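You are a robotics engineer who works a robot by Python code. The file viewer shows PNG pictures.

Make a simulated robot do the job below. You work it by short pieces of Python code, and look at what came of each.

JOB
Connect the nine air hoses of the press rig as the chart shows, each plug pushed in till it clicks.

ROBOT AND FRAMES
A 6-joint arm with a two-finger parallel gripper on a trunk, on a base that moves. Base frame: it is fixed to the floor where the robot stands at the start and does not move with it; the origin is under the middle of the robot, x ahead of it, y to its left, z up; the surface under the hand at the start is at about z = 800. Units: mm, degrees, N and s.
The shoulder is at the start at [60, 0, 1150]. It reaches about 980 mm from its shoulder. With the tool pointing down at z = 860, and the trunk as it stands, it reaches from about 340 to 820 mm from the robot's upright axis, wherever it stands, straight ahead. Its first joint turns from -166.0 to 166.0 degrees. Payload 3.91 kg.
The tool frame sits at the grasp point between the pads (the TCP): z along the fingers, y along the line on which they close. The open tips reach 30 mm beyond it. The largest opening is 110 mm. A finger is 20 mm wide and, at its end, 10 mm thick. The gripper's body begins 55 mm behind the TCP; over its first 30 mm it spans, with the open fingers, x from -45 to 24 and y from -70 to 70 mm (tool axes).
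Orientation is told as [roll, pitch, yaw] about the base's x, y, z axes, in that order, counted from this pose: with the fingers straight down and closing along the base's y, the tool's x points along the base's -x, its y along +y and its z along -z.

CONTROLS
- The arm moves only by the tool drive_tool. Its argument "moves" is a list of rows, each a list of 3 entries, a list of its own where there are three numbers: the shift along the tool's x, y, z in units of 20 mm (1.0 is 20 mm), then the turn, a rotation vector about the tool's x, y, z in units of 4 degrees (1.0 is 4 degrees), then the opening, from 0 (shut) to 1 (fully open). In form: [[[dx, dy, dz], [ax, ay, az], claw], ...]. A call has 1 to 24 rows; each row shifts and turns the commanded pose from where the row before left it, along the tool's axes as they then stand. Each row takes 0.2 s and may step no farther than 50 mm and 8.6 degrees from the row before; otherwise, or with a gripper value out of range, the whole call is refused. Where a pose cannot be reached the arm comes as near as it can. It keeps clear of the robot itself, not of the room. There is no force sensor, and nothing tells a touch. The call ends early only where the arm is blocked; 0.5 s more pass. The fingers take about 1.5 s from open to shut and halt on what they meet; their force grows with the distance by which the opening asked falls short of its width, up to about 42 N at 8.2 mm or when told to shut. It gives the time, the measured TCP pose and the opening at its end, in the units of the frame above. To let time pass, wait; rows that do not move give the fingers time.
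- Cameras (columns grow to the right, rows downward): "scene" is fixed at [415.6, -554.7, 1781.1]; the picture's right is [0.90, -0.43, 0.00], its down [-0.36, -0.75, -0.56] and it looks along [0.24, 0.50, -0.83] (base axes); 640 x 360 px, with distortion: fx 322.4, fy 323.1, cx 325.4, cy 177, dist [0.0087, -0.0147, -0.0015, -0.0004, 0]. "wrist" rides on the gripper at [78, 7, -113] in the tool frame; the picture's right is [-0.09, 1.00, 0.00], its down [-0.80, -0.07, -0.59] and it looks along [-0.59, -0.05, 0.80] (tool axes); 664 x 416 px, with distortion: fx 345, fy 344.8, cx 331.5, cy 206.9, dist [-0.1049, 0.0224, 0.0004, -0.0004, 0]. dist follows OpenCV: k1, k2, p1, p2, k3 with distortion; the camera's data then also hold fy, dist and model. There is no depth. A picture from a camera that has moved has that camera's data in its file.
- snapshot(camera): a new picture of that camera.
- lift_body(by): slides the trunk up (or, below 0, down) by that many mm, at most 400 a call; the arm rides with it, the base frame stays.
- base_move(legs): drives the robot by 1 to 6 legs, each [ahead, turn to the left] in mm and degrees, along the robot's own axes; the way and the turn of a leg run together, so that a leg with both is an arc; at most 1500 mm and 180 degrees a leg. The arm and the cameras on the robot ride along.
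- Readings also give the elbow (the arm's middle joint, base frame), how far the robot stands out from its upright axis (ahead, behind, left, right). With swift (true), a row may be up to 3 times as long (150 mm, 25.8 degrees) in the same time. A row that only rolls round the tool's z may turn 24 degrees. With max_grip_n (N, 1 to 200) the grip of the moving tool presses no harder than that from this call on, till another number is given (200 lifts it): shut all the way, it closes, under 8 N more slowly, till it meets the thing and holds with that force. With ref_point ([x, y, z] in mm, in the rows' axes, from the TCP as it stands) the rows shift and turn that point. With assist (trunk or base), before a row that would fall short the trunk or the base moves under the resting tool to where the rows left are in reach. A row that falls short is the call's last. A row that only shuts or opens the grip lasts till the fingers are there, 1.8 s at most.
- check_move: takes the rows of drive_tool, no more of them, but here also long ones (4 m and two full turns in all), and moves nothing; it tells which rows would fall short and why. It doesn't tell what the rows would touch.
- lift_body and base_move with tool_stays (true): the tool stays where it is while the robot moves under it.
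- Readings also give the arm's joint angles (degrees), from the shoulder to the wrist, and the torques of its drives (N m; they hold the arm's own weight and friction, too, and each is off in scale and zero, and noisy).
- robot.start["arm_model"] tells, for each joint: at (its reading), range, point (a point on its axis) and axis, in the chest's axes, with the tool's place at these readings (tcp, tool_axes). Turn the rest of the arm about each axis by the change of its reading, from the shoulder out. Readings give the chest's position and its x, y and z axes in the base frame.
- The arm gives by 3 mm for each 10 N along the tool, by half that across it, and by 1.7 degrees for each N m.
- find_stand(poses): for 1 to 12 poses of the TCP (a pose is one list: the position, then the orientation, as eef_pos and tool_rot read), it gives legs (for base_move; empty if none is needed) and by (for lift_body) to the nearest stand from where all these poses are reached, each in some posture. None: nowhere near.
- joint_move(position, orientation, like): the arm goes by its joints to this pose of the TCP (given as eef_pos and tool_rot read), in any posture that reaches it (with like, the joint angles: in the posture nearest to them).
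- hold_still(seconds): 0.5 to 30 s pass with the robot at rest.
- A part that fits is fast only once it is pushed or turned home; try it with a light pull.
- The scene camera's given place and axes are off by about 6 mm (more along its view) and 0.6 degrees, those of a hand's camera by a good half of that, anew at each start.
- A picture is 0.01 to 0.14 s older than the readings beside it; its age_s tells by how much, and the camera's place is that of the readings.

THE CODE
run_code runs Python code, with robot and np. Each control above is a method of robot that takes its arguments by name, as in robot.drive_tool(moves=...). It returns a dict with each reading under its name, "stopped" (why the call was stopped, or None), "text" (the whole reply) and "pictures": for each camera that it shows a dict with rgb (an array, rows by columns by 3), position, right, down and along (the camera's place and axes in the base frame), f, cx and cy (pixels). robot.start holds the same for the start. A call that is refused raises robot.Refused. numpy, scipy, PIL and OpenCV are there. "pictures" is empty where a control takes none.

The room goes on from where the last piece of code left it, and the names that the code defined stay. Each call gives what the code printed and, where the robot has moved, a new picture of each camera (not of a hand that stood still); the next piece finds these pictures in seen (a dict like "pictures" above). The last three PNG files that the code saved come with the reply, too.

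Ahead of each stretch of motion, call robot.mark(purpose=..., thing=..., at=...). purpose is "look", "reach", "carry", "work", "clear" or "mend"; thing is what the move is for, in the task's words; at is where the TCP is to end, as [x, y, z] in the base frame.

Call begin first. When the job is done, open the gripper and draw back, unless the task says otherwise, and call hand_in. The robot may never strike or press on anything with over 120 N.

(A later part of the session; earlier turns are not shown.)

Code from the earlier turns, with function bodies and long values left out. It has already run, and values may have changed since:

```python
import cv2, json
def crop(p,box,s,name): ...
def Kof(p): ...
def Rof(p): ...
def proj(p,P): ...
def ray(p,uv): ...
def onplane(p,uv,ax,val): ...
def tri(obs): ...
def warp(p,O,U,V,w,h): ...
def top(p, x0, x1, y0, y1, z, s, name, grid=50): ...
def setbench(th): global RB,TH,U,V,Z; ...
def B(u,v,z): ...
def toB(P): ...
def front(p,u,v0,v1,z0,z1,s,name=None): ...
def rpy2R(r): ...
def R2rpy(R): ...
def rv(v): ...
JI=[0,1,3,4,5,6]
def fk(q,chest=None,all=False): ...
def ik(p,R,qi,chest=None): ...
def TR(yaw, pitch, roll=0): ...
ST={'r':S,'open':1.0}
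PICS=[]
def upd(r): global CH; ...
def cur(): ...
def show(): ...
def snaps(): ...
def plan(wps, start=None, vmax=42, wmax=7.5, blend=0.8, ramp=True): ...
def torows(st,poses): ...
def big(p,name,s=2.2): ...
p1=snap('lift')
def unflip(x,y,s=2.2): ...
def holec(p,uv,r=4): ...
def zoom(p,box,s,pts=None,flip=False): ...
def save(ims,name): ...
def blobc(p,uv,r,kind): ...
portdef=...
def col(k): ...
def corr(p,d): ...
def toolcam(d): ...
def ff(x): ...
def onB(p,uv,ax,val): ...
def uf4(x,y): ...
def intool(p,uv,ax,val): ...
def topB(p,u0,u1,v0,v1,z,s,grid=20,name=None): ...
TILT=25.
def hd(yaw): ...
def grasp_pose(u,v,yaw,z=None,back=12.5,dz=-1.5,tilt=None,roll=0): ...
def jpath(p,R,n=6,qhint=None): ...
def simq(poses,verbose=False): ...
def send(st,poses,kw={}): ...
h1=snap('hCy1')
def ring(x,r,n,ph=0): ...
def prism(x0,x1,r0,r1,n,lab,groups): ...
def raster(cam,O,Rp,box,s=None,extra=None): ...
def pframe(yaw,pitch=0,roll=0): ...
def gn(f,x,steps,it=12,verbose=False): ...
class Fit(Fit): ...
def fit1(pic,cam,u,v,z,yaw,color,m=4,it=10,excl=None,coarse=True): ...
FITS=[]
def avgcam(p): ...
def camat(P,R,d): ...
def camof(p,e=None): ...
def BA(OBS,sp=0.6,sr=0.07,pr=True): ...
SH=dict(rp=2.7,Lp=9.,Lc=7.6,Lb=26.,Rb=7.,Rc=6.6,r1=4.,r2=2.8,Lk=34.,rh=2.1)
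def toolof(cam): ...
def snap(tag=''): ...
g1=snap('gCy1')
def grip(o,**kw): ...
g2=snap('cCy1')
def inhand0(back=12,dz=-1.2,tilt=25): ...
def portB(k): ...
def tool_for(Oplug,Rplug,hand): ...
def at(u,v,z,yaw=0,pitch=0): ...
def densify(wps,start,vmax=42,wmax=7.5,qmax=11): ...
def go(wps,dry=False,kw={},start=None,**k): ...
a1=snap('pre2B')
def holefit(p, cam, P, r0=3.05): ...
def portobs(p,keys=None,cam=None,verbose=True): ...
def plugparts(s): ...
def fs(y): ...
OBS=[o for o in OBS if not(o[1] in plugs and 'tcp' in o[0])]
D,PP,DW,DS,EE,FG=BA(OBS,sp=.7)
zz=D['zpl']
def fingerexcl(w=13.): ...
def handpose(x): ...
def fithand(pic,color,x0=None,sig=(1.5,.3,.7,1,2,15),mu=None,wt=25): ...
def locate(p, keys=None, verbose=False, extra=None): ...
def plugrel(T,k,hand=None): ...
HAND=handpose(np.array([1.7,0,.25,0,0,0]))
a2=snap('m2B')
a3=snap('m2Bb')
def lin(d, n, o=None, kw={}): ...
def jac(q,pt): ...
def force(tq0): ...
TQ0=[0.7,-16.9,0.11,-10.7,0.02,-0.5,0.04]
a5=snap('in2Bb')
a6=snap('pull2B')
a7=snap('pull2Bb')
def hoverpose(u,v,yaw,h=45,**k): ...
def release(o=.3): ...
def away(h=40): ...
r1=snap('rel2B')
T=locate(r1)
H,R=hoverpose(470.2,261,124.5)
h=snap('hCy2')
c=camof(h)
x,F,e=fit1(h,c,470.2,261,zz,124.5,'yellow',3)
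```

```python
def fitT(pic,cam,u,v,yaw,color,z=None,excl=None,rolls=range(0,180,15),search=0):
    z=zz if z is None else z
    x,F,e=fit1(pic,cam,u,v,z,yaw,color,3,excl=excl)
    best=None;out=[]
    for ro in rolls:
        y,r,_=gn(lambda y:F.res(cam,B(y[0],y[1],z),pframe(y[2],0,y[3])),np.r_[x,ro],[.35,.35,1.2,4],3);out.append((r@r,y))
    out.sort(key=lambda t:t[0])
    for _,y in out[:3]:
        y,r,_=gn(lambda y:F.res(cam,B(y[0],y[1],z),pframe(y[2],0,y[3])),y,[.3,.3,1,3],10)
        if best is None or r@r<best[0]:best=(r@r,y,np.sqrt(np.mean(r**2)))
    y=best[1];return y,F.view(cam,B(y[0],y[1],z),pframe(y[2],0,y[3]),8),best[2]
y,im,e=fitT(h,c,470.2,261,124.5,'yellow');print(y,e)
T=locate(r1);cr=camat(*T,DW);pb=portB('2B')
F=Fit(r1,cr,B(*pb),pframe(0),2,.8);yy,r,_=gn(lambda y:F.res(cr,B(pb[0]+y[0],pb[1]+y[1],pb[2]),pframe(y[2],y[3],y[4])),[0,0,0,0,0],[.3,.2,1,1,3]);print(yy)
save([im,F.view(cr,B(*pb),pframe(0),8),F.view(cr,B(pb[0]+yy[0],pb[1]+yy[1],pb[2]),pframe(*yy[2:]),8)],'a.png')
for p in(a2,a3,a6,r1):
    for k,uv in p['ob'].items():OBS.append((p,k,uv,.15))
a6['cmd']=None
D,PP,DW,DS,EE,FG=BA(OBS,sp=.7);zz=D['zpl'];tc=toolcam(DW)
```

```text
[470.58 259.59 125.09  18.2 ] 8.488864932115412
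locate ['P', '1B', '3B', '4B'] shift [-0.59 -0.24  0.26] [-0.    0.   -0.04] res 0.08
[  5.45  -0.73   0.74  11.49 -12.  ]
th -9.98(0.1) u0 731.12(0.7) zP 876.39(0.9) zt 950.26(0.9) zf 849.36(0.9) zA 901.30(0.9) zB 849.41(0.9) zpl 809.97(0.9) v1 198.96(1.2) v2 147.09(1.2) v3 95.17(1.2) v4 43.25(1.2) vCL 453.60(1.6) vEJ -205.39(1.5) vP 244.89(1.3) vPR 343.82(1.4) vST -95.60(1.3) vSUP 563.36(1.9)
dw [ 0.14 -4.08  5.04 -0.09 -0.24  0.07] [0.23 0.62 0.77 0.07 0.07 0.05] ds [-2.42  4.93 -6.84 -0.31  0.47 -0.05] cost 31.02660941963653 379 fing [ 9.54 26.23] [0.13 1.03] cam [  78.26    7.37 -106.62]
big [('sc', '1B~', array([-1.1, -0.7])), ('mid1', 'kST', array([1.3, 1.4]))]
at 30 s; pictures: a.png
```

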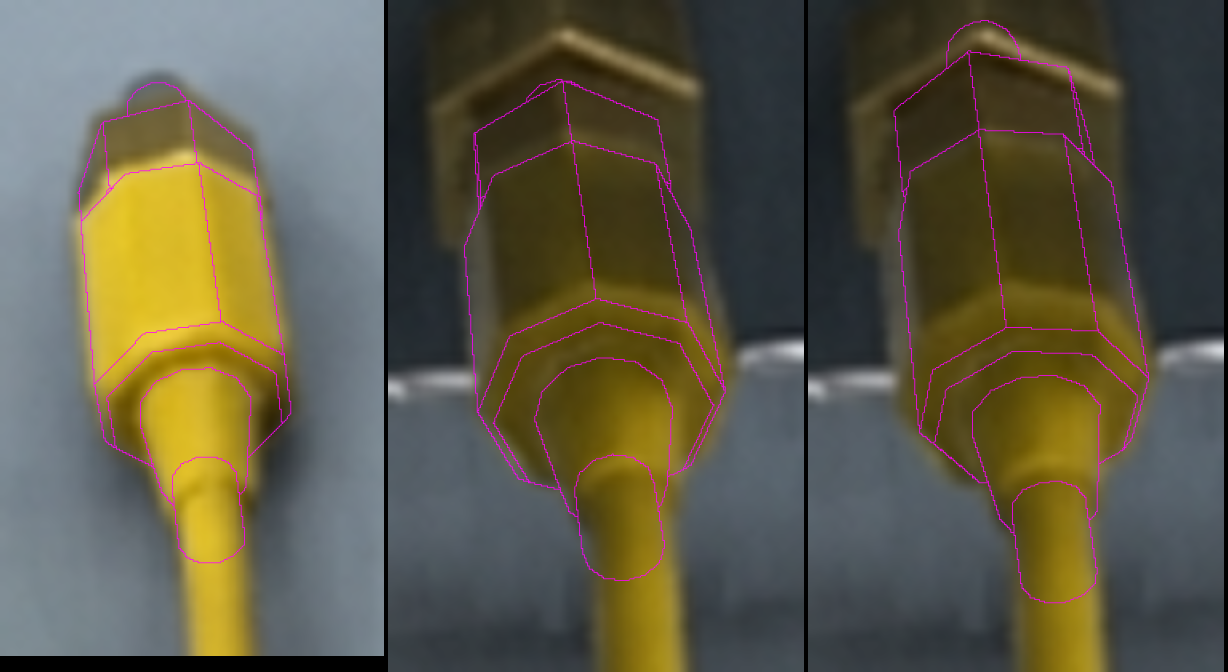

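```python
from scipy.ndimage import map_coordinates
from scipy.optimize import minimize
def gradim(p,sig=.7):
    key='g%.1f'%sig
    if key not in p:
        im=np.log(p['rgb'].astype(np.float32)+25);l=im.mean(-1);ch=np.stack([l*.8,(im[...,0]-im[...,2]),(im[...,0]-im[...,1])*1.2],-1)
        ch=cv2.GaussianBlur(ch,(0,0),sig);gx=cv2.Sobel(ch,-1,1,0,ksize=1)/2;gy=cv2.Sobel(ch,-1,0,1,ksize=1)/2
        p[key]=np.concatenate([gx,gy],-1)*max(1,sig)
    return p[key]
def edgemodel(c,s):
    # c: camera position in the plug frame -> list of (a,b,weight,part)
    E=[]
    def pr(x0,x1,r0,r1,n,part,wcap0,wcap1,wridge,wsil):
        A=ring(x0,r0,n);Bq=ring(x1,r1,n);a=(np.arange(n)+.5)*2*np.pi/n
        vis=np.einsum('ij,ij->i',np.c_[np.full(n,(r0-r1)/(x1-x0)),np.sin(a),np.cos(a)],c-A)>0
        for i in range(n):
            j=(i+1)%n
            if wcap0 and (vis[i] or c[0]<x0):E.append((A[i],A[j],wcap0,part))
            if wcap1 and (vis[i] or c[0]>x1):E.append((Bq[i],Bq[j],wcap1,part))
            if vis[i]!=vis[i-1]:
                if wsil:E.append((A[i],Bq[i],wsil,part))
            elif vis[i] and wridge:E.append((A[i],Bq[i],wridge,part))
        return np.vstack([A,Bq])
    Hs=[pr(-s['Lk']-8,-s['Lk'],s['rh'],s['rh'],16,0,0,0,0,0),pr(-s['Lk'],-s['Lb'],s['r2'],s['r1'],16,1,0,0,0,0),
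        pr(-s['Lb'],-s['Lc'],s['Rb'],s['Rb'],8,2,1,1,.5,1),pr(-s['Lc'],0,s['Rc'],s['Rc'],6,3,0,1.5,.4,1),pr(0,s['Lp']-1.5,s['rp'],s['rp'],16,4,0,0,0,0)]
    return E,Hs
def edgepts(cam,O,Rp,s=None,excl=None):
    s=s or SH;c=Rp.T@(cam['position']-O);E,Hs=edgemodel(c,s)
    xc=np.array([h[:,0].mean() for h in Hs]);hull=[cv2.convexHull(proj(cam,O+h@Rp.T).astype(np.float32)) for h in Hs]
    out=[]
    for a,b,w,part in E:
        q=proj(cam,O+np.array([a,b])@Rp.T);n=max(1,int(np.linalg.norm(q[1]-q[0])))
        for t in (np.arange(n)+.5)/n:
            u=q[0]+(q[1]-q[0])*t
            if not(3<u[0]<660 and 3<u[1]<412): continue
            if excl is not None and excl[int(round(u[1])),int(round(u[0]))]:continue
            if any(abs(xc[j]-c[0])<abs(xc[part]-c[0]) and cv2.pointPolygonTest(hull[j],(float(u[0]),float(u[1])),True)>-.3 for j in range(5) if j!=part):continue
            out.append(np.r_[a+(b-a)*t,(b-a)/np.linalg.norm(b-a),w,part])
    return np.array(out)
def escore(g,cam,O,Rp,X):
    q=proj(cam,O+np.stack([X[:,:3],X[:,:3]+X[:,3:6]*.1])@Rp.T);t=q[1]-q[0];t/=np.linalg.norm(t,axis=1,keepdims=True)+1e-9
    x0,y0=np.floor(q[0]).astype(int).T;x0=np.clip(x0,1,661);y0=np.clip(y0,1,413);fx=np.clip(q[0][:,0]-x0,0,1);fy=np.clip(q[0][:,1]-y0,0,1)
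    def cw(f): return np.stack([-.5*f**3+f*f-.5*f,1.5*f**3-2.5*f*f+1,-1.5*f**3+2*f*f+.5*f,.5*f**3-.5*f*f],1)
    k=np.arange(-1,3);Gp=g[(y0[:,None]+k)[:,:,None],(x0[:,None]+k)[:,None,:]];G_=np.einsum('nijc,ni,nj->nc',Gp,cw(fy),cw(fx))
    gn_=G_[:,:3]*t[:,1:2]-G_[:,3:]*t[:,0:1];m=np.linalg.norm(gn_,axis=1)
    return (X[:,6]*np.log1p(m/.05)).sum()
def efit(pic,cam,pose,x0,steps,prior=None,excl=None,sigs=(1.5,.7),s=None):
    x=np.array(x0,float);steps=np.array(steps,float)
    for sg in sigs:
        g=gradim(pic,sg);X=edgepts(cam,*pose(x),s=s,excl=excl);xb=x.copy()
        def f(d):
            y=xb+d*steps;return -escore(g,cam,*pose(y),X)+(0 if prior is None else prior(y))
        r=minimize(f,np.zeros(len(x)),method='BFGS',options=dict(eps=.02,maxiter=25,gtol=.1));x=xb+r.x*steps
    return x,-r.fun/X[:,6].sum()
def eview(pic,cam,O,Rp,z=9,excl=None,m=8):
    X=edgepts(cam,O,Rp,excl=excl);q=proj(cam,O+X[:,:3]@Rp.T);lo=np.floor(q.min(0)).astype(int)-m;hi=np.ceil(q.max(0)).astype(int)+m
    uu,vv=np.meshgrid(hi[0]-np.arange((hi[0]-lo[0])*z)/z,hi[1]-np.arange((hi[1]-lo[1])*z)/z)
    im=cv2.remap(pic['rgb'],uu.astype(np.float32),vv.astype(np.float32),cv2.INTER_CUBIC);im=(255*(im/255.)**.7).astype(np.uint8)
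    for u in q: cv2.circle(im,(int(round((hi[0]-u[0])*z)),int(round((hi[1]-u[1])*z))),1,(255,0,255),-1)
    return im
T=locate(r1);cr=camat(*T,DW);pb=portB('2B')
SH.update(Rb=6.8,Rc=6.7,Lb=23.5,Lc=7.)
views=[(r1,cr,lambda y:(B(pb[0]+y[0],pb[1]+y[1],pb[2]),pframe(y[2],0,y[3])),[0,0,0,0])]
for t in FITS:
    if t[1] is h1 or t[1] is g1 or (t[1] is p1 and t[0][0]=='L'):
        views.append((t[1],camof(t[1],EE[t[1]['tag']]),lambda y:(B(y[0],y[1],zz),pframe(y[2],0,y[3])),list(t[2])+[18 if t[0]=='Cy2' else 0]))
xs=[np.array(v[3],float) for v in views]
for key,vals in[('Rb',np.arange(6.3,7.3,.15)),('Rc',np.arange(6.3,7.3,.15)),('Lb',np.arange(21.5,25.5,.5)),('Lc',np.arange(6,8.6,.4)),('Rb',np.arange(6.3,7.3,.1)),('Rc',np.arange(6.3,7.3,.1))]:
    sc_=[]
    for val in vals:
        rs=[efit(v[0],v[1],v[2],x,[.3,.3,1,3],sigs=(.7,),s={**SH,key:val}) for v,x in zip(views,xs)];sc_.append((sum(r[1] for r in rs),val,[r[0] for r in rs]))
    b=max(sc_,key=lambda t:t[0]);SH[key]=b[1];xs=b[2];print(key,round(b[1],2),np.array([t[0] for t in sc_]))
print(np.array(xs))
ims=[eview(v[0],v[1],*v[2](x),7) for v,x in zip(views,xs)];save(ims[:5],'a.png');save(ims[5:],'b.png')
```

```text
locate ['P', '1B', '3B', '4B'] shift [ 0.03 -0.05 -0.14] [ 0.01  0.   -0.02] res 0.03
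Rb 6.9 [16.08 16.2  16.27 16.27 16.3  16.24 16.09]
Rc 6.6 [16.32 16.35 16.36 16.31 16.22 16.12 15.99]
Lb 24.0 [15.94 16.08 16.21 16.3  16.37 16.4  16.38 16.33]
Lc 8.0 [16.27 16.34 16.4  16.44 16.44 16.45 16.41]
Rb 6.7 [16.23 16.31 16.39 16.42 16.46 16.46 16.45 16.4  16.32 16.18]
Rc 6.4 [16.48 16.5  16.47 16.44 16.4  16.36 16.29 16.26 16.16 16.04]
[[   1.86    0.36    1.58   -1.62]
 [ 340.59  328.82  -82.9    -0.98]
 [ 382.27  332.77  -82.67    4.16]
 [ 449.27  344.72  -73.58   -4.56]
 [ 450.08  343.08  -73.65   -0.4 ]
 [ 489.42  356.49  -73.49    1.86]
 [ 529.06  401.73 -105.31   -0.31]
 [ 568.68  390.84 -106.46   -3.29]
 [ 502.22  280.8   126.74    2.36]
 [ 469.81  261.54  125.15   14.37]
 [ 502.15  280.99  126.62    1.54]]
at 30 s; pictures: a.png, b.png
```

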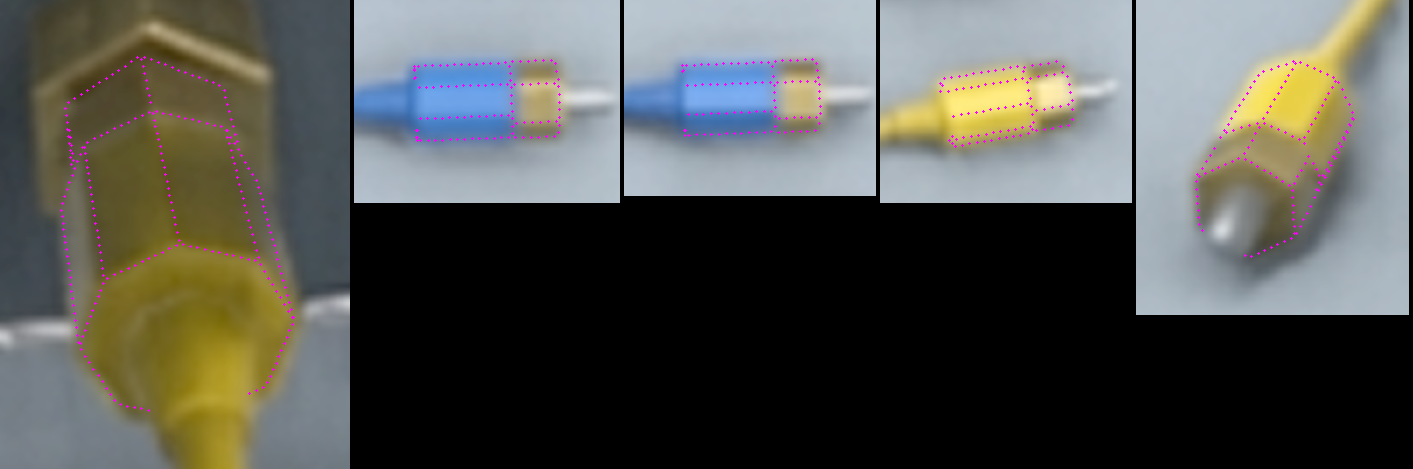

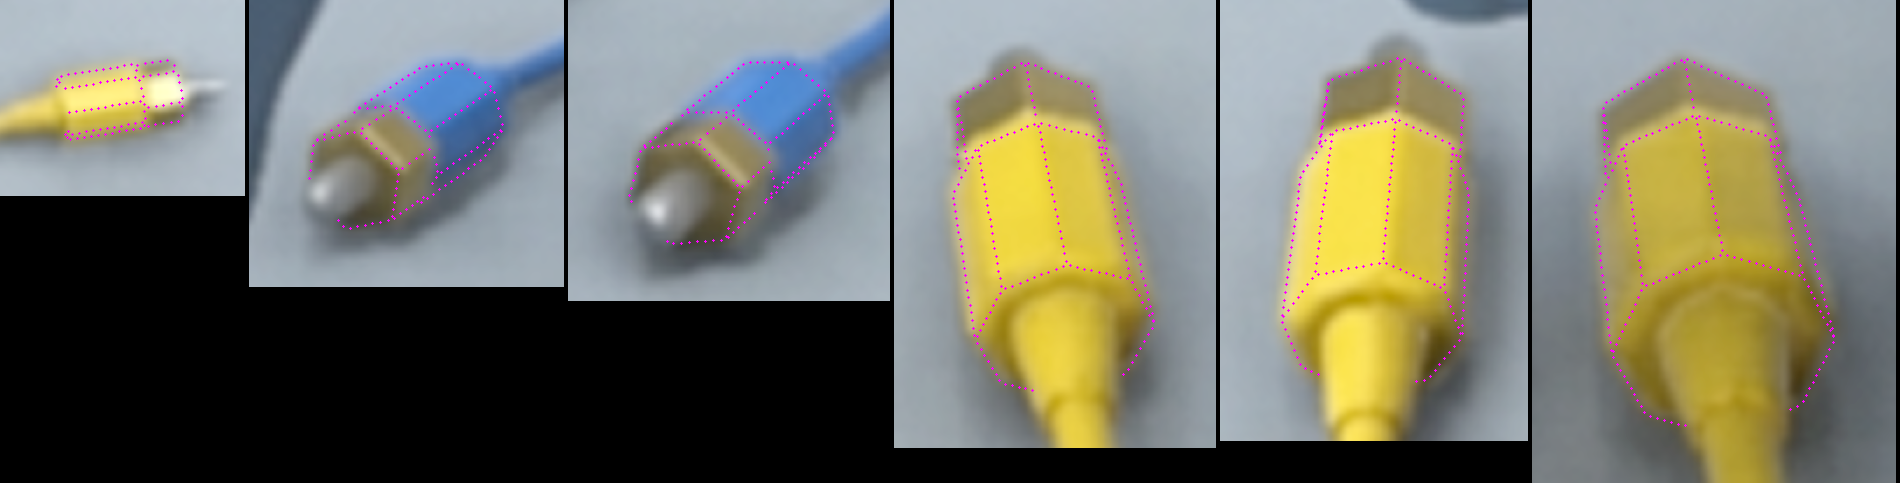

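```python
zz=ZAX=809.0;SEAT=1.6
def fitT(pic,cam,u,v,yaw,color,z=None,excl=None,coarse=True):
    z=zz if z is None else z
    x=fit1(pic,cam,u,v,z,yaw,color,3,excl=excl)[0] if coarse else np.array([u,v,yaw])
    pose=lambda y:(B(y[0],y[1],z),pframe(y[2],0,y[3]))
    rs=[efit(pic,cam,pose,np.r_[x,ro],[.3,.3,1,3],excl=excl) for ro in range(-90,90,15)]
    y,e=max(rs,key=lambda t:t[1]);return y,eview(pic,cam,*pose(y),8),e
def fithand(pic,mu=(0,0,0,0,0,0),sig=(2.5,.25,.6,1,2.5,10),x0=None,multi=False):
    mu=np.array(mu,float);sig=np.array(sig,float);ex=fingerexcl(13.6);x0=mu if x0 is None else np.array(x0,float)
    prior=lambda y:1.5*(((y-mu)/sig)**2).sum()
    st=[x0+np.array([d,0,0,0,0,0]) for d in(-2,0,2)]
    if multi:
        sig[5]=1e3;st=[np.r_[s[:5],ro] for s in st for ro in range(-90,90,20)]
    x,e=max([efit(pic,tc,handpose,s,[.4,.15,.25,.7,1,3],prior,ex) for s in st],key=lambda t:t[1])
    return x,eview(pic,tc,*handpose(x),8,ex),e
def pick(y,h,tag,back=12.,dz=-1.2):
    global HAND,HX,GP
    st=avgcam(h);G,R=grasp_pose(y[0],y[1],y[2],back=back,dz=dz);GP=(G,R)
    st,poses=plan([(G-14*R[:,2],R,None,22),(G,R,None,10)],start=st,blend=.5)
    e,ms=simq(poses);assert e<1
    send(st,poses+[poses[-1],(G,R,0.)])
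    g=snap('c'+tag);HX,im,e=fithand(g,mu=[back-12,0,-1.2-dz,0,0,y[3]]);HAND=handpose(HX);print('hand',HX,e);return im
ims=[]
for p in(g2,a1):
    x,im,e=fithand(p,mu=[3,0,-.6,0,0,0]);print(x,e);ims.append(im)
y,im,e=fitT(h,camof(h),470.2,261,124.5,'yellow');print(y,e);ims.append(im)
robot.mark(purpose='reach',thing='second plug of the centre yellow hose',at=grasp_pose(*y[:3])[0].tolist())
ims.append(pick(y,h,'Cy2'));save(ims,'a.png')
```

```text
[ 2.62  0.01 -0.47  0.26 -1.24 -3.41] 1.4675249666396866
[ 3.12 -0.02 -0.6   0.19 -1.54 -5.86] 1.357661803296181
[469.53 261.63 124.69  11.98] 1.563685105194499
n 5 maxerr 0.0 min [  -8.77   31.8   109.     31.2    46.36 -132.57] max [  -6.6    35.33  110.99   34.17   51.6  -130.1 ] step 1.9
err [-0.51 -1.25 -0.22] [-0.18, -0.08, 0.01]
t 31.9 stop None B [482.22 241.3  831.6 ] rot [0.0, -24.8, 114.7] w 12.3 q [-8.8, 35.2, 0.0, 111.3, 34.0, 46.1, -132.5] tq [1.16, -14.51, -0.06, -7.44, 0.4, 0.4, 0.03]
hand [-0.35 -0.08  0.48 -0.17  0.38 10.49] 1.467771671662596
at 32 s; pictures: scene, wrist, a.png
```

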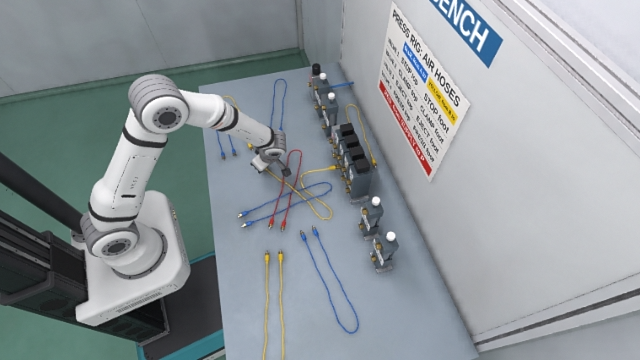

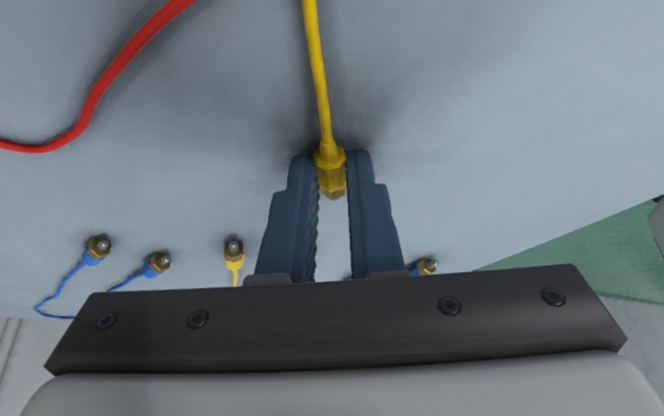

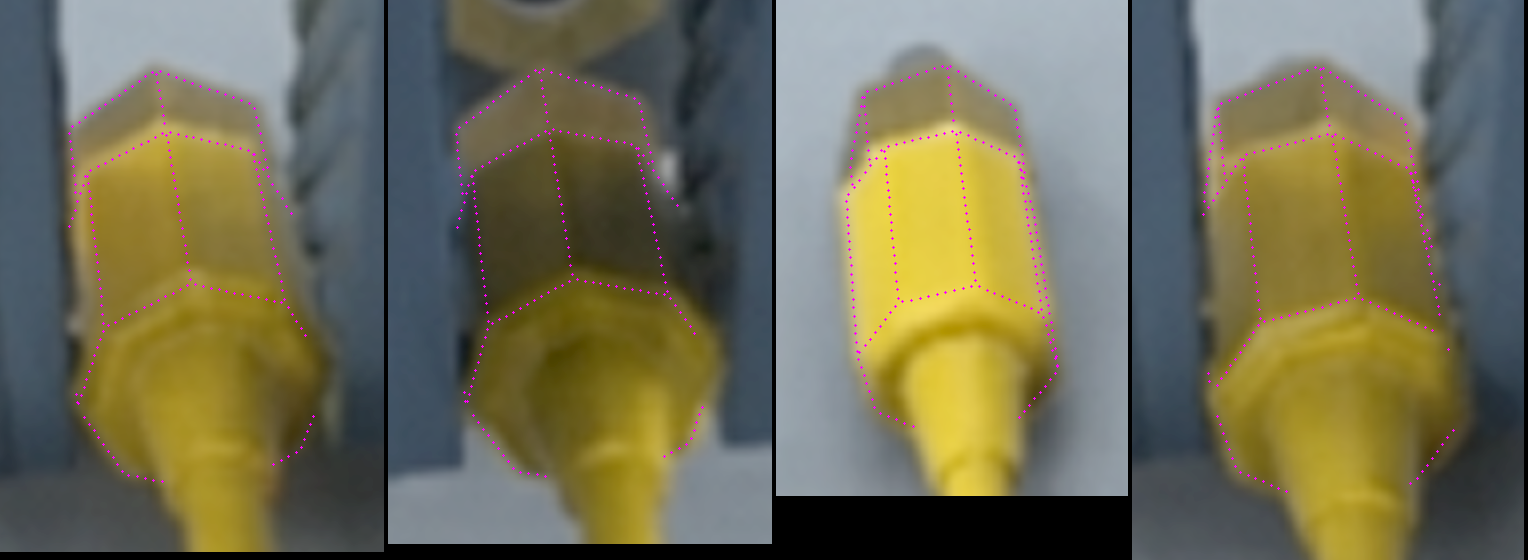

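```python
def seat(k): return portB(k)+[SEAT,0,0]
def plugrel(T,k,hand=None):
    O,Rp=hand or HAND;P,R=T;a=toB(R@Rp[:,0]);d=toB(P+R@O)-seat(k)
    print('plug-seat',d,'yaw %.2f pitch %.2f'%(np.degrees(np.arctan2(a[1],a[0])),np.degrees(np.arcsin(a[2]))));return d
def at(u,v,z,yaw=0,pitch=0):
    # plug origin at (u,v,z); hand kept upright (roll of the plug is ignored), plug's pitch in the grip undone
    R=TR(yaw,TILT+pitch-HX[4]);return B(u,v,z)-R@HAND[0],R
def preview(k,tag):
    global T,HX,HAND,AP,TQ0
    AP=snap(tag);T=locate(AP,verbose=True);TQ0=ST['r']['joint torques']
    x,im,e=fithand(AP,mu=HX,sig=(1,.2,.5,1,2,8));print('hand now',x,'was',HX,round(e,2));plugrel(T,k)
    save([im,zoom(AP,(290,140,380,245),6,proj(camat(*T,DW),PP[k]))[::-1,::-1]],'a.png')
    s=corr(snaps(),DS);topB(s,250,940,-500,750,806,1.15,50,'c.png');return x
def lift(h=40): return (GP[0]+[0,0,h],GP[1],None,22)
sb=seat('CLf');pre=at(sb[0]-20.5,sb[1],sb[2])
robot.mark(purpose='carry',thing='yellow hose plug to CLAMP foot',at=pre[0].tolist())
go([lift(),(*at(560,290,885,75),None),(*at(645,390,880,25),None),(*at(680,sb[1],sb[2]+5),None),(*pre,None,18)])
x=preview('CLf','preCLf')
```

```text
n 26 maxerr 0.0 min [ -30.23   28.25   60.19  -22.8    23.85 -132.5 ] max [ -8.48  56.4  111.3   38.08  49.4   53.42] step 11.2
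err [-0.06 -2.54 -2.05] [0.18, -0.01, 0.08]
t 38.2 stop None B [689.28 451.45 869.8 ] rot [0.2, -24.6, -10.0] w 12.2 q [-29.1, 56.3, 0.0, 60.7, -21.5, 45.4, 51.9] tq [1.15, -20.99, -0.05, -12.29, 0.01, -0.4, 0.01]
SUP [564.93 243.46] [-1.25  3.03] [  2.96   0.42 160.  ] True
CLf [339.36 211.51] [-0.03  3.01] [  2.96   0.59 114.  ] True
PRf [142.58 225.74] [1.02 2.6 ] [  2.94   0.75 178.  ] True
locate ['SUP', 'CLf', 'PRf'] shift [-1.57  0.16 -0.88] [-0.02  0.01 -0.  ] res 0.06
hand now [-0.54 -0.17  0.69  0.16  0.9  11.01] was [-0.35 -0.08  0.48 -0.17  0.38 10.49] 1.33
plug-seat [-22.2   -1.33  -2.22] yaw -0.17 pitch -0.05
at 38 s; pictures: scene, wrist, a.png, c.png
```

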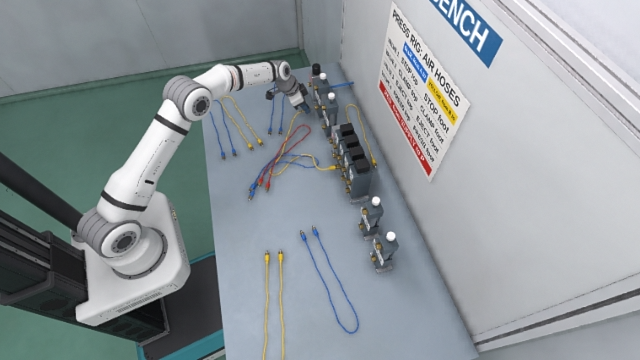

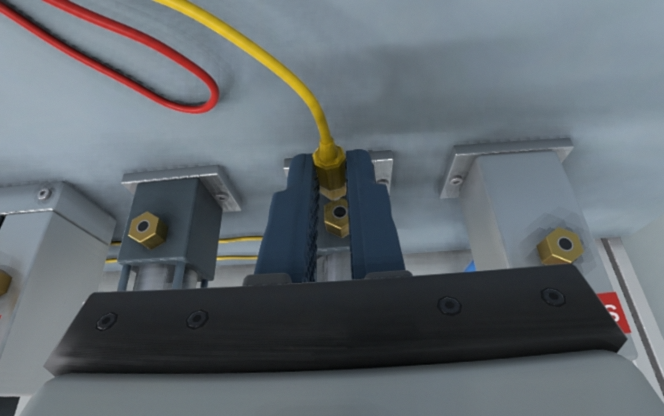

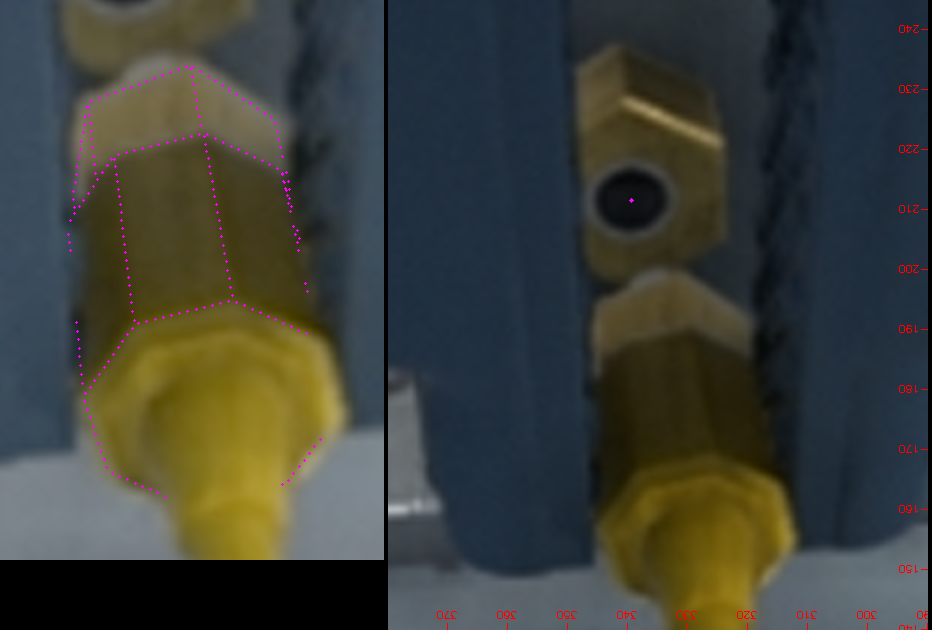

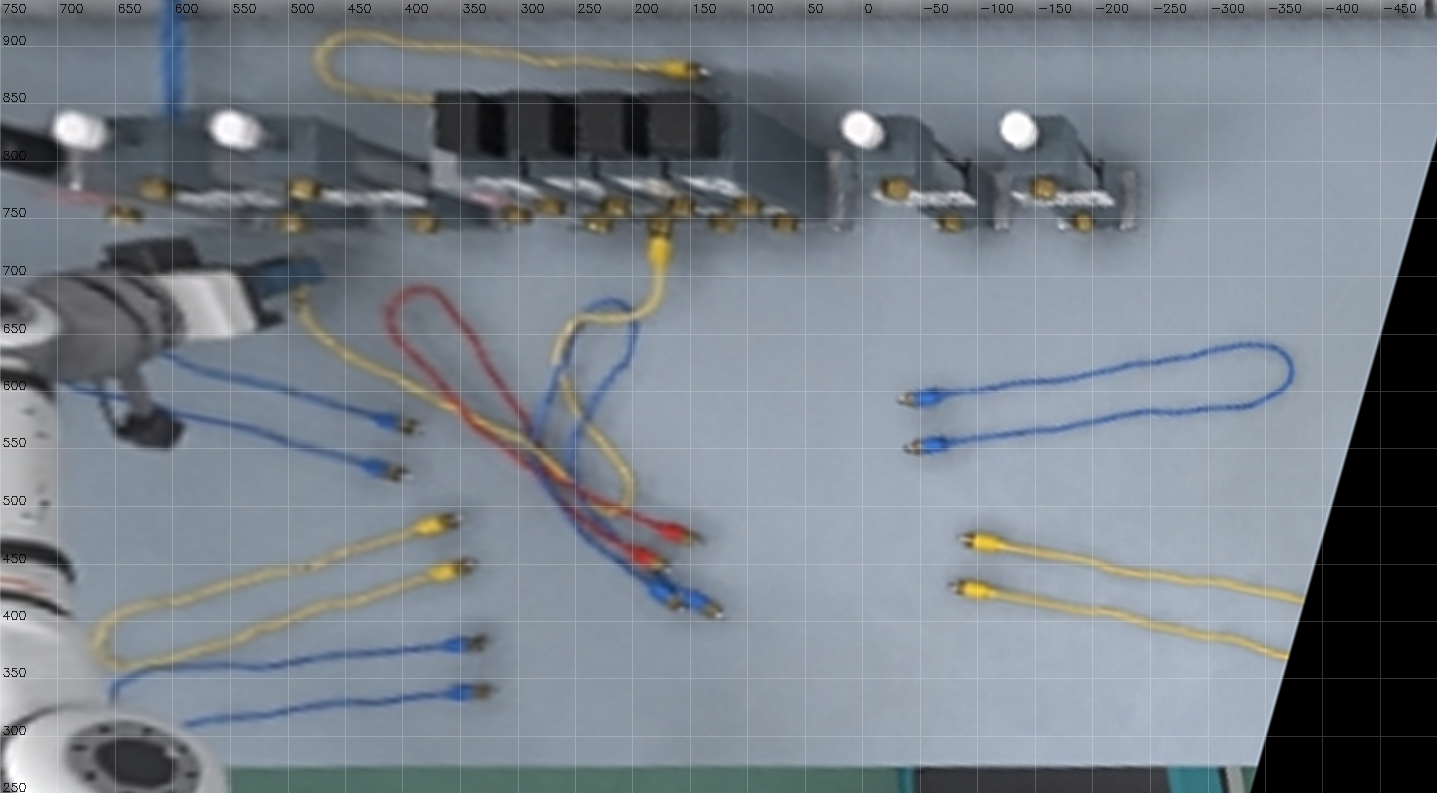

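```python
def force(tq0=None):
    tq0=TQ0 if tq0 is None else tq0
    r=ST['r'];P,R=cur();J=jac(r['joint angles'],P+R@HAND[0]);d=(np.array(r['joint torques'])-np.array(tq0))[JI]
    w=1/np.array([.35,.6,.5,.15,.15,.1]);f=np.linalg.lstsq(J*w[:,None],d*w,rcond=None)[0];print('force',toB(f));return toB(f)
def feed(k,to=-4.5):
    global T
    sb=seat(k);robot.mark(purpose='work',thing='push the plug into port '+k,at=at(*sb)[0].tolist())
    d=toB(T[0]+T[1]@HAND[0])[0]-sb[0]
    send(T,[(*at(sb[0]+x,sb[1],sb[2]),0.) for x in(max(d+3,-17),-13,-10,-7,to)])
    p=snap('f'+k);T=locate(p,[q for q in portdef if q!=k]);plugrel(T,k);force();return p
f1=feed('CLf')
save([zoom(f1,(290,140,380,245),7,proj(camat(*T,DW),PP['CLf']))[::-1,::-1]],'a.png')
```

```text
err [-0.62  2.62  0.85] [-0.07, 0.64, -0.28]
t 39.4 stop None B [704.72 456.61 872.7 ] rot [-0.2, -24.0, -10.2] w 11.7 q [-28.4, 58.9, 0.0, 54.8, -19.8, 48.8, 49.3] tq [2.71, -22.76, 0.12, -15.85, -0.89, -2.42, 0.0]
locate ['SUP', 'PRf'] shift [-1.72 -0.54  0.29] [-0.04  0.01  0.01] res 0.03
plug-seat [-7.35  0.36  0.73] yaw -0.31 pitch -0.42
force [9.61 3.84 0.59]
at 40 s; pictures: scene, wrist, a.png
```

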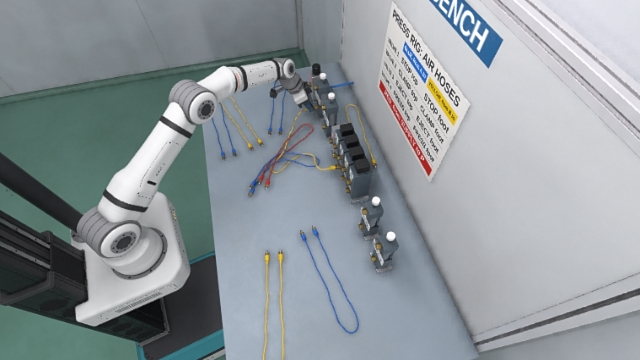

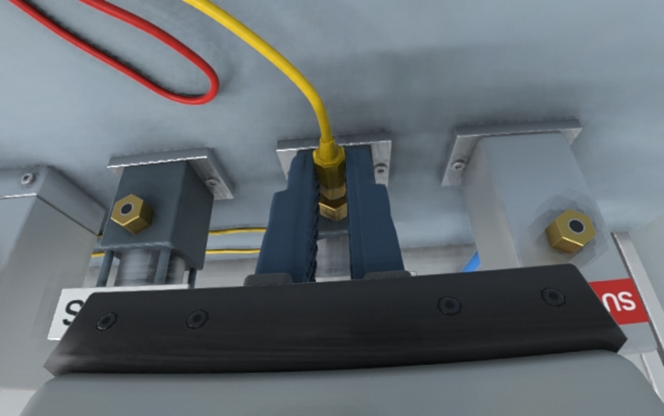

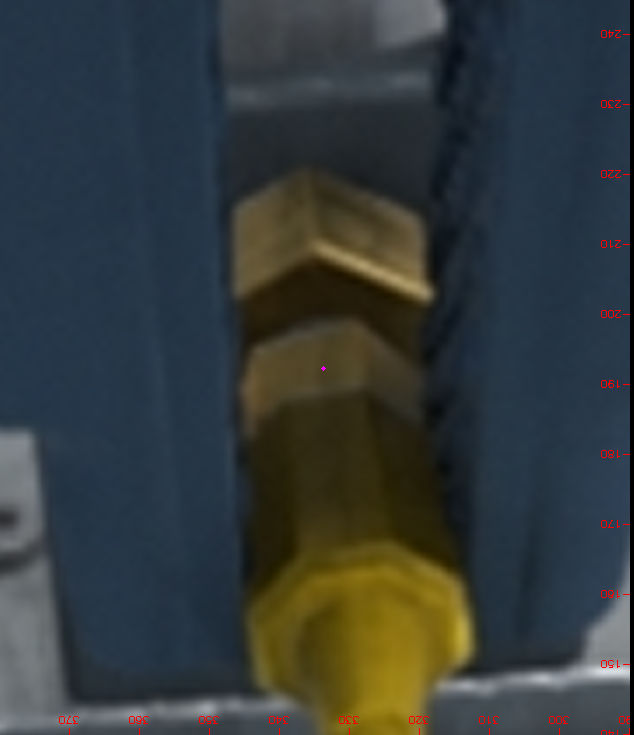

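```python
ims=[]
for pit in(5,10,15):
    x,im,e=fithand(f1,mu=[HX[0],0,HX[2]+.14*pit,0,pit,HX[5]],sig=(2,.3,.8,1.5,8,10));print(x,e);plugrel(T,'CLf',handpose(x));ims.append(im)
    O,Rp=handpose(x);print('tip',toB(T[0]+T[1]@(O+Rp[:,0]*8))-seat('CLf'))
save(ims+[zoom(AP,(300,135,365,225),7)[::-1,::-1],zoom(f1,(300,135,365,225),7)[::-1,::-1]],'a.png')
print(toB(ST['cmd'][0]),toB(T[0]),toB(cur()[0]))
```

```text
[-0.19 -0.13  1.42  0.24  6.83 15.8 ] 1.3663934396789006
plug-seat [-7.17  0.32  1.67] yaw 0.13 pitch 6.03
tip [0.79 0.33 2.51]
[-0.66 -0.13  1.7   0.06  6.78 16.74] 1.3812697478660787
plug-seat [-7.63  0.32  1.96] yaw -0.06 pitch 5.98
tip [0.32 0.31 2.79]
[-1.23 -0.1   2.06  0.09  6.7  16.42] 1.3643121916749348
plug-seat [-8.2   0.34  2.32] yaw -0.03 pitch 5.90
tip [-0.24  0.34  3.15]
[705.34 453.99 871.85] [702.65 454.46 872.75] [704.72 456.61 872.7 ]
at 40 s; pictures: none, as the robot has not moved
```

```python
robot.mark(purpose='mend',thing='tipped yellow plug at CLAMP foot',at=(ST['cmd'][0]+B(-3.3,0,2.5)).tolist())
lin((-3,0,.8),1);lin((-.3,0,1.8),1)
f2=snap('f2');T=locate(f2,['SUP','PRf']);plugrel(T,'CLf');force()
x,im,e=fithand(f2,mu=[HX[0],0,1.5,0,6,16],sig=(2,.3,.8,1.5,8,10));print(x,e);plugrel(T,'CLf',handpose(x))
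save([im,zoom(f1,(300,135,365,225),7)[::-1,::-1],zoom(f2,(300,135,365,225),7)[::-1,::-1]],'a.png')
```

```text
err [ 2.3   2.51 -0.15] [0.07, 0.41, 0.1]
t 40.0 stop None B [704.64 456.49 872.5 ] rot [0.0, -24.2, -9.9] w 11.7 q [-28.4, 58.6, 0.0, 55.4, -20.1, 48.3, 49.6] tq [0.53, -22.9, 0.01, -13.8, -0.29, -1.39, 0.05]
err [ 2.7   2.52 -1.85] [0.0, 0.53, -0.14]
t 40.4 stop None B [704.73 456.51 872.6 ] rot [-0.1, -24.1, -10.1] w 11.7 q [-28.4, 58.6, 0.0, 55.4, -20.0, 48.5, 49.5] tq [0.84, -24.79, -0.05, -16.38, -0.43, -1.55, -0.01]
locate ['SUP', 'PRf'] shift [-0.66 -0.56 -0.56] [-0.04  0.01  0.01] res 0.03
plug-seat [-7.38  0.33  0.75] yaw -0.25 pitch -0.36
force [3.33 2.57 4.59]
[-0.35 -0.16  1.51 -0.06  6.75 17.2 ] 1.3757514027199702
plug-seat [-7.36  0.26  1.78] yaw -0.12 pitch 6.02
at 40 s; pictures: scene, wrist, a.png
```

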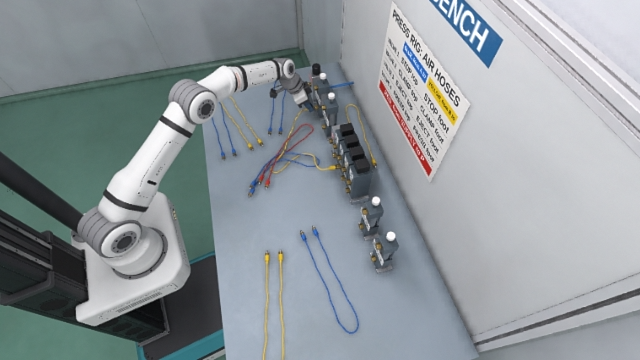

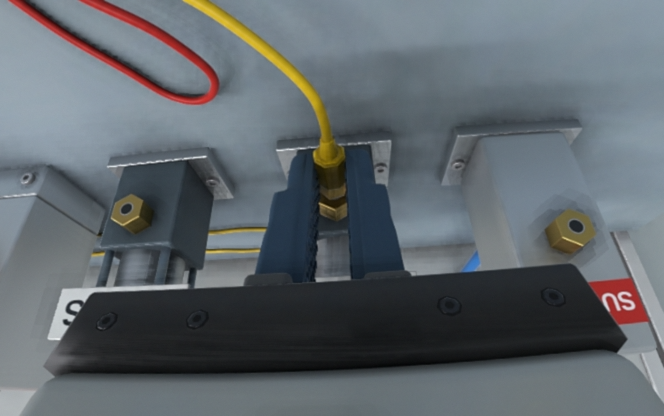

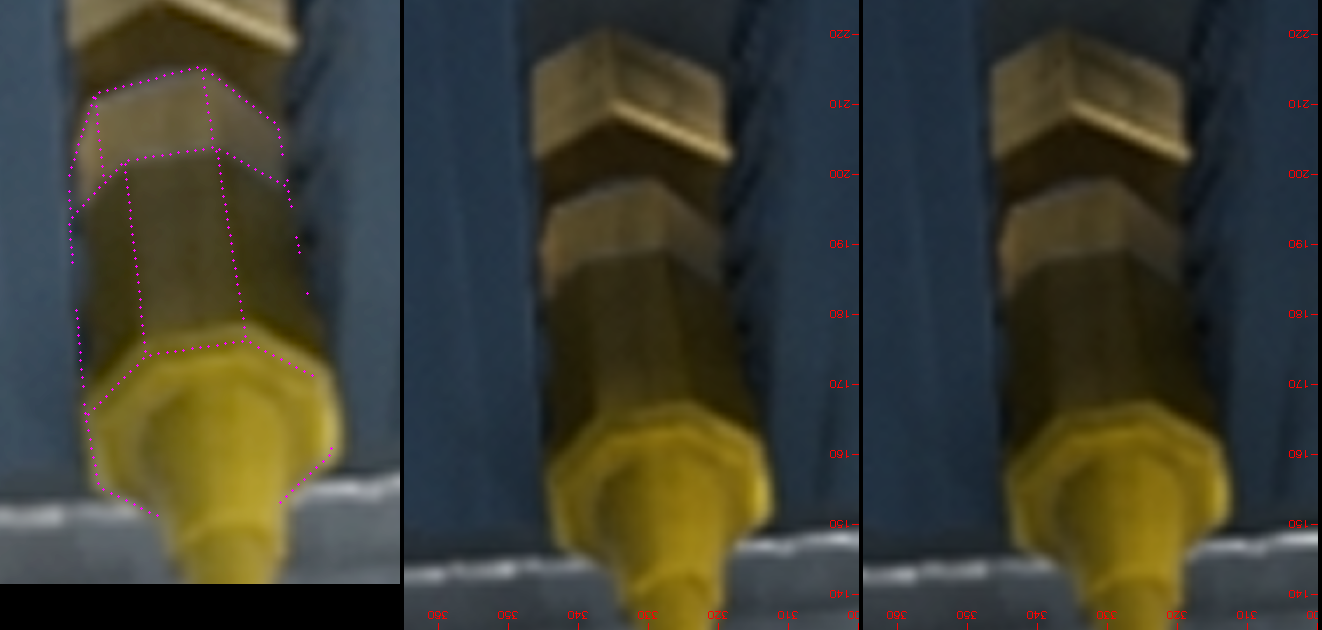

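```python
sb=seat('CLf');piv=B(sb[0]+2.5,sb[1],sb[2]);Rr=rv(V*3.5)
Pn=piv+Rr@(T[0]-piv)+B(0,-.3,1.0);Rn=Rr@ST['cmd'][1];print(R2rpy(Rn),toB(Pn),toB(ST['cmd'][0]))
send(ST['cmd'],[(Pn,Rn,0.),(Pn+2.5*U,Rn,0.),(Pn+5*U,Rn,0.),(Pn+7*U,Rn,0.)])
f3=snap('f3');f3['cmd']=None;T=locate(f3,['SUP','PRf']);plugrel(T,'CLf');force()
x,im,e=fithand(f3,mu=[HX[0],0,1.5,0,4,16],sig=(2,.3,.8,1.5,8,10));print(x,e);plugrel(T,'CLf',handpose(x))
save([im,zoom(f2,(300,135,365,225),7)[::-1,::-1],zoom(f3,(300,135,365,225),7)[::-1,::-1]],'a.png')
```

```text
[  0.   -21.12 -10.  ] [704.09 454.1  875.68] [702.04 453.99 874.45]
err [-3.67  1.57  0.22] [-0.36, 1.2, -0.21]
t 41.4 stop None B [707.42 455.67 875.9 ] rot [-0.6, -20.0, -10.0] w 11.7 q [-27.7, 61.5, 0.0, 48.4, -15.3, 55.4, 45.0] tq [3.95, -25.7, 0.11, -19.73, -1.63, -4.11, -0.02]
locate ['SUP', 'PRf'] shift [-0.95 -0.31 -0.28] [ 0.02  0.   -0.02] res 0.02
plug-seat [-6.17  0.45  1.47] yaw -0.50 pitch -4.68
force [16.46  6.32  3.59]
[-0.97 -0.15  1.63  0.67  5.25 15.45] 1.3702385447083905
plug-seat [-6.68  0.4   2.67] yaw 0.39 pitch 0.18
at 41 s; pictures: scene, wrist, a.png
```

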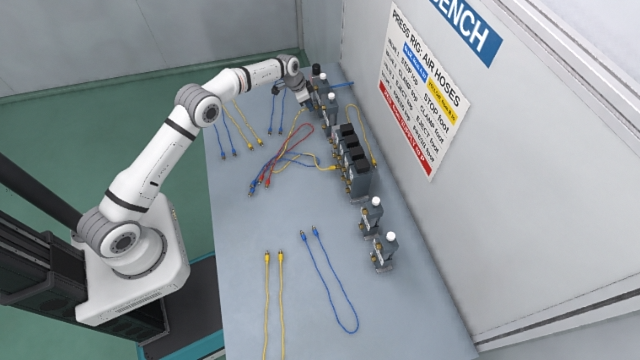

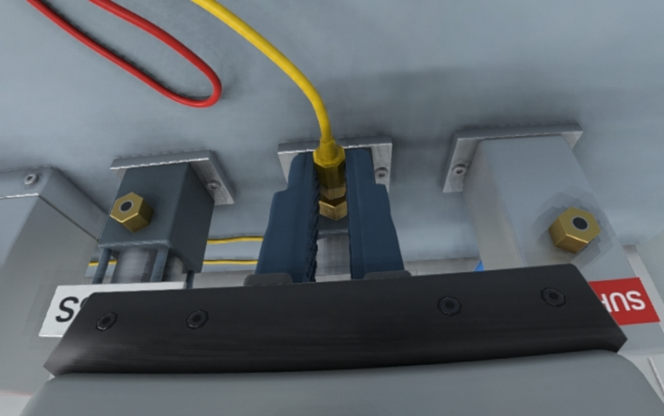

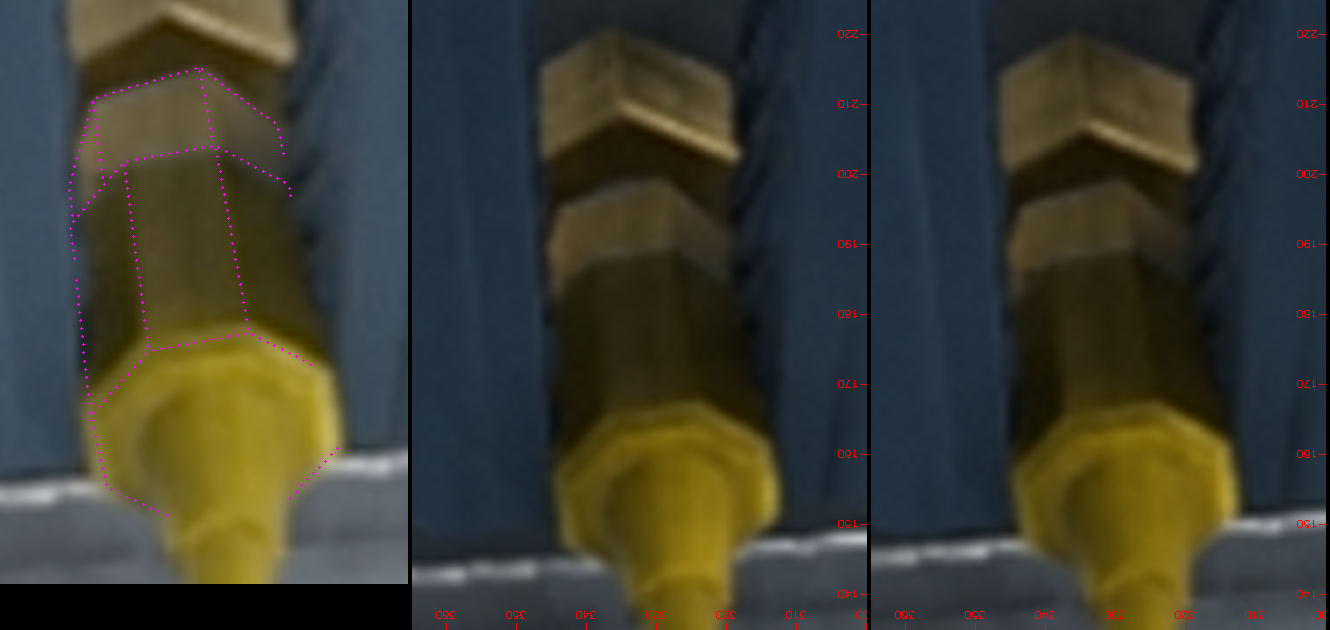

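```python
r=ST['r'];P,R=cur();d=(np.array(r['joint torques'])-np.array(TQ0))[JI];w=1/np.array([.35,.6,.5,.15,.15,.1])
for nm,l in(('plug',HAND[0]),('motor',np.array([-45,0,-58.]))):
    J=jac(r['joint angles'],P+R@l);f=np.linalg.lstsq(J*w[:,None],d*w,rcond=None)[0];print(nm,toB(f),J@f-d)
print('motor corner',toB(T[0]+T[1]@np.array([-45,0,-58.])),'top port',portB('CLt'))
cC=[p for p in PICS if p['tag']=='cCy2'][0]
ex=fingerexcl(13.6)
for p,x0 in((g2,[2.62,0,-.47,0,-1,-3.4]),(a1,[3.1,0,-.6,0,-1.5,-5]),(cC,[-.35,0,.48,0,.4,10.5]),(AP,[-.5,-.1,.7,0,.9,11]),(f1,[-.3,-.1,1.5,0,6.8,16])):
    out=[]
    for dz in np.arange(-3,3.1,1):
        xs_=np.array(x0,float);xs_[0]+=-(dz-xs_[2])*1.73
        y,e=efit(p,tc,lambda y:handpose(np.r_[y[:2],dz,y[2:]]),np.r_[xs_[:2],xs_[3:]],[.4,.15,.7,1,3],None,ex,sigs=(.7,));out.append((dz,y[0],y[3],e))
    print(p['tag']);print(np.array(out).T)
for p in(h1,g1,g2,h,cC):
    c=camof(p);o=[]
    for k,(u,v,yaw) in{'Mb1':(529,402.5,-105),'Mb2':(568.7,391.5,-106),'Ly1':(449.5,344,-73.6),'Ly2':(489,356,-73.5)}.items():
        if k=='Ly2' and p is not cC: continue
        if k=='Ly1' and p in(g2,cC) if False else (k=='Ly1' and (p is g2 or p is cC)): continue
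        y,e=efit(p,c,lambda y:(B(y[0],y[1],zz),pframe(yaw,0,0)),[u,v],[.4,.4],sigs=(2.5,1.5,.7));o.append((k,y,round(e,2)))
    print(p['tag'],toB(avgcam(p)[0]),o)
```

```text
plug [16.46  6.32  3.59] [ 0.28 -0.67  0.72  0.21 -0.09 -0.04]
motor [24.06 11.15  4.75] [ 0.44 -0.51 -0.11  0.35  0.16 -0.47]
motor corner [728.11 455.4  944.96] top port [730.93 453.91 950.26]
cCy1
[[-3.   -2.   -1.    0.    1.    2.    3.  ]
 [ 6.87  5.16  3.4   1.68 -0.07 -1.81 -3.81]
 [-0.56 -0.88 -1.33 -1.69 -2.07 -2.46 -4.91]
 [ 1.43  1.45  1.46  1.46  1.46  1.46  1.47]]
pre2B
[[-3.   -2.   -1.    0.    1.    2.    3.  ]
 [ 6.54  4.86  2.61  0.9  -0.87 -2.59 -4.26]
 [-1.7  -2.27 -4.36 -4.82 -5.34 -5.7  -6.08]
 [ 1.33  1.35  1.36  1.36  1.35  1.35  1.33]]
cCy2
[[-3.   -2.   -1.    0.    1.    2.    3.  ]
 [ 5.81  3.97  2.21  0.5  -1.22 -2.98 -4.7 ]
 [ 2.01  1.52  1.08  0.67  0.31 -0.21 -0.65]
 [ 1.43  1.45  1.46  1.47  1.48  1.48  1.47]]
preCLf
[[-3.   -2.   -1.    0.    1.    2.    3.  ]
 [ 6.23  4.7   2.06  0.51 -1.07 -2.68 -4.32]
 [ 5.3   5.11  1.19  1.02  0.8   0.53  0.22]
 [ 1.33  1.35  1.33  1.33  1.34  1.34  1.33]]
fCLf
[[-3.   -2.   -1.    0.    1.    2.    3.  ]
 [ 7.67  5.84  4.06  2.29  0.53 -1.23 -2.95]
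 [ 9.48  8.8   8.19  7.63  7.07  6.51  6.  ]
 [ 1.34  1.37  1.39  1.39  1.38  1.37  1.36]]
hCy1 [521.71 248.26 876.4 ] [('Mb1', array([528.9 , 402.51]), np.float64(1.44)), ('Mb2', array([568.71, 391.49]), np.float64(1.44)), ('Ly1', array([449.56, 343.83]), np.float64(1.39))]
gCy1 [515.98 260.41 832.11] [('Mb1', array([528.64, 403.34]), np.float64(1.46)), ('Mb2', array([568.51, 392.12]), np.float64(1.42)), ('Ly1', array([449.22, 343.71]), np.float64(1.35))]
cCy1 [516.01 260.4  831.82] [('Mb1', array([528.92, 402.3 ]), np.float64(1.47)), ('Mb2', array([568.65, 391.03]), np.float64(1.42))]
hCy2 [496.15 227.4  872.23] [('Mb1', array([528.71, 402.55]), np.float64(1.45)), ('Mb2', array([568.67, 391.83]), np.float64(1.45)), ('Ly1', array([449.17, 343.5 ]), np.float64(1.42))]
cCy2 [482.31 241.83 831.47] [('Mb1', array([530.16, 402.05]), np.float64(1.43)), ('Mb2', array([570.64, 393.87]), np.float64(1.33)), ('Ly2', array([490.43, 356.57]), np.float64(1.41))]
at 41 s; pictures: none, as the robot has not moved
```

```python
Rr=rv(-V*1.2);Rn=Rr@ST['cmd'][1];Pn=piv+rv(-V*2.3)@(T[0]-piv)+B(0,-1.0,-2.2);print(toB(Pn),toB(ST['cmd'][0]),toB(T[0]))
send(ST['cmd'],[((Pn+ST['cmd'][0])/2,Rn,0.),(Pn,Rn,0.)])
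f4=snap('f4');f4['cmd']=None;T=locate(f4,['SUP','PRf']);plugrel(T,'CLf');force()
x,im,e=fithand(f4,mu=[HX[0],0,1.5,0,6,16],sig=(2,.3,.8,1.5,8,10));print(x,e);plugrel(T,'CLf',handpose(x))
save([im,zoom(f3,(300,135,365,225),7)[::-1,::-1],zoom(f4,(300,135,365,225),7)[::-1,::-1]],'a.png')
```

```text
[704.57 453.79 871.69] [711.09 454.1  875.68] [705.58 454.79 875.09]
err [ 1.77 -0.04  3.11] [-0.05, 0.23, -0.44]
t 42.0 stop None B [706.34 453.75 874.8 ] rot [-0.1, -22.1, -10.4] w 12.1 q [-28.0, 60.1, 0.0, 51.8, -17.5, 51.8, 47.2] tq [0.09, -21.65, -0.12, -12.04, 0.17, -0.55, 0.02]
locate ['SUP', 'PRf'] shift [-0.11  0.02 -0.21] [-0.02  0.    0.01] res 0.02
plug-seat [-5.01  0.41  1.07] yaw -0.54 pitch -2.43
force [-0.75  1.06  0.47]
[-1.01 -0.09  1.67  0.76  5.23 14.1 ] 1.38216342228367
plug-seat [-5.61  0.41  2.29] yaw 0.41 pitch 2.42
at 42 s; pictures: scene, wrist, a.png
```

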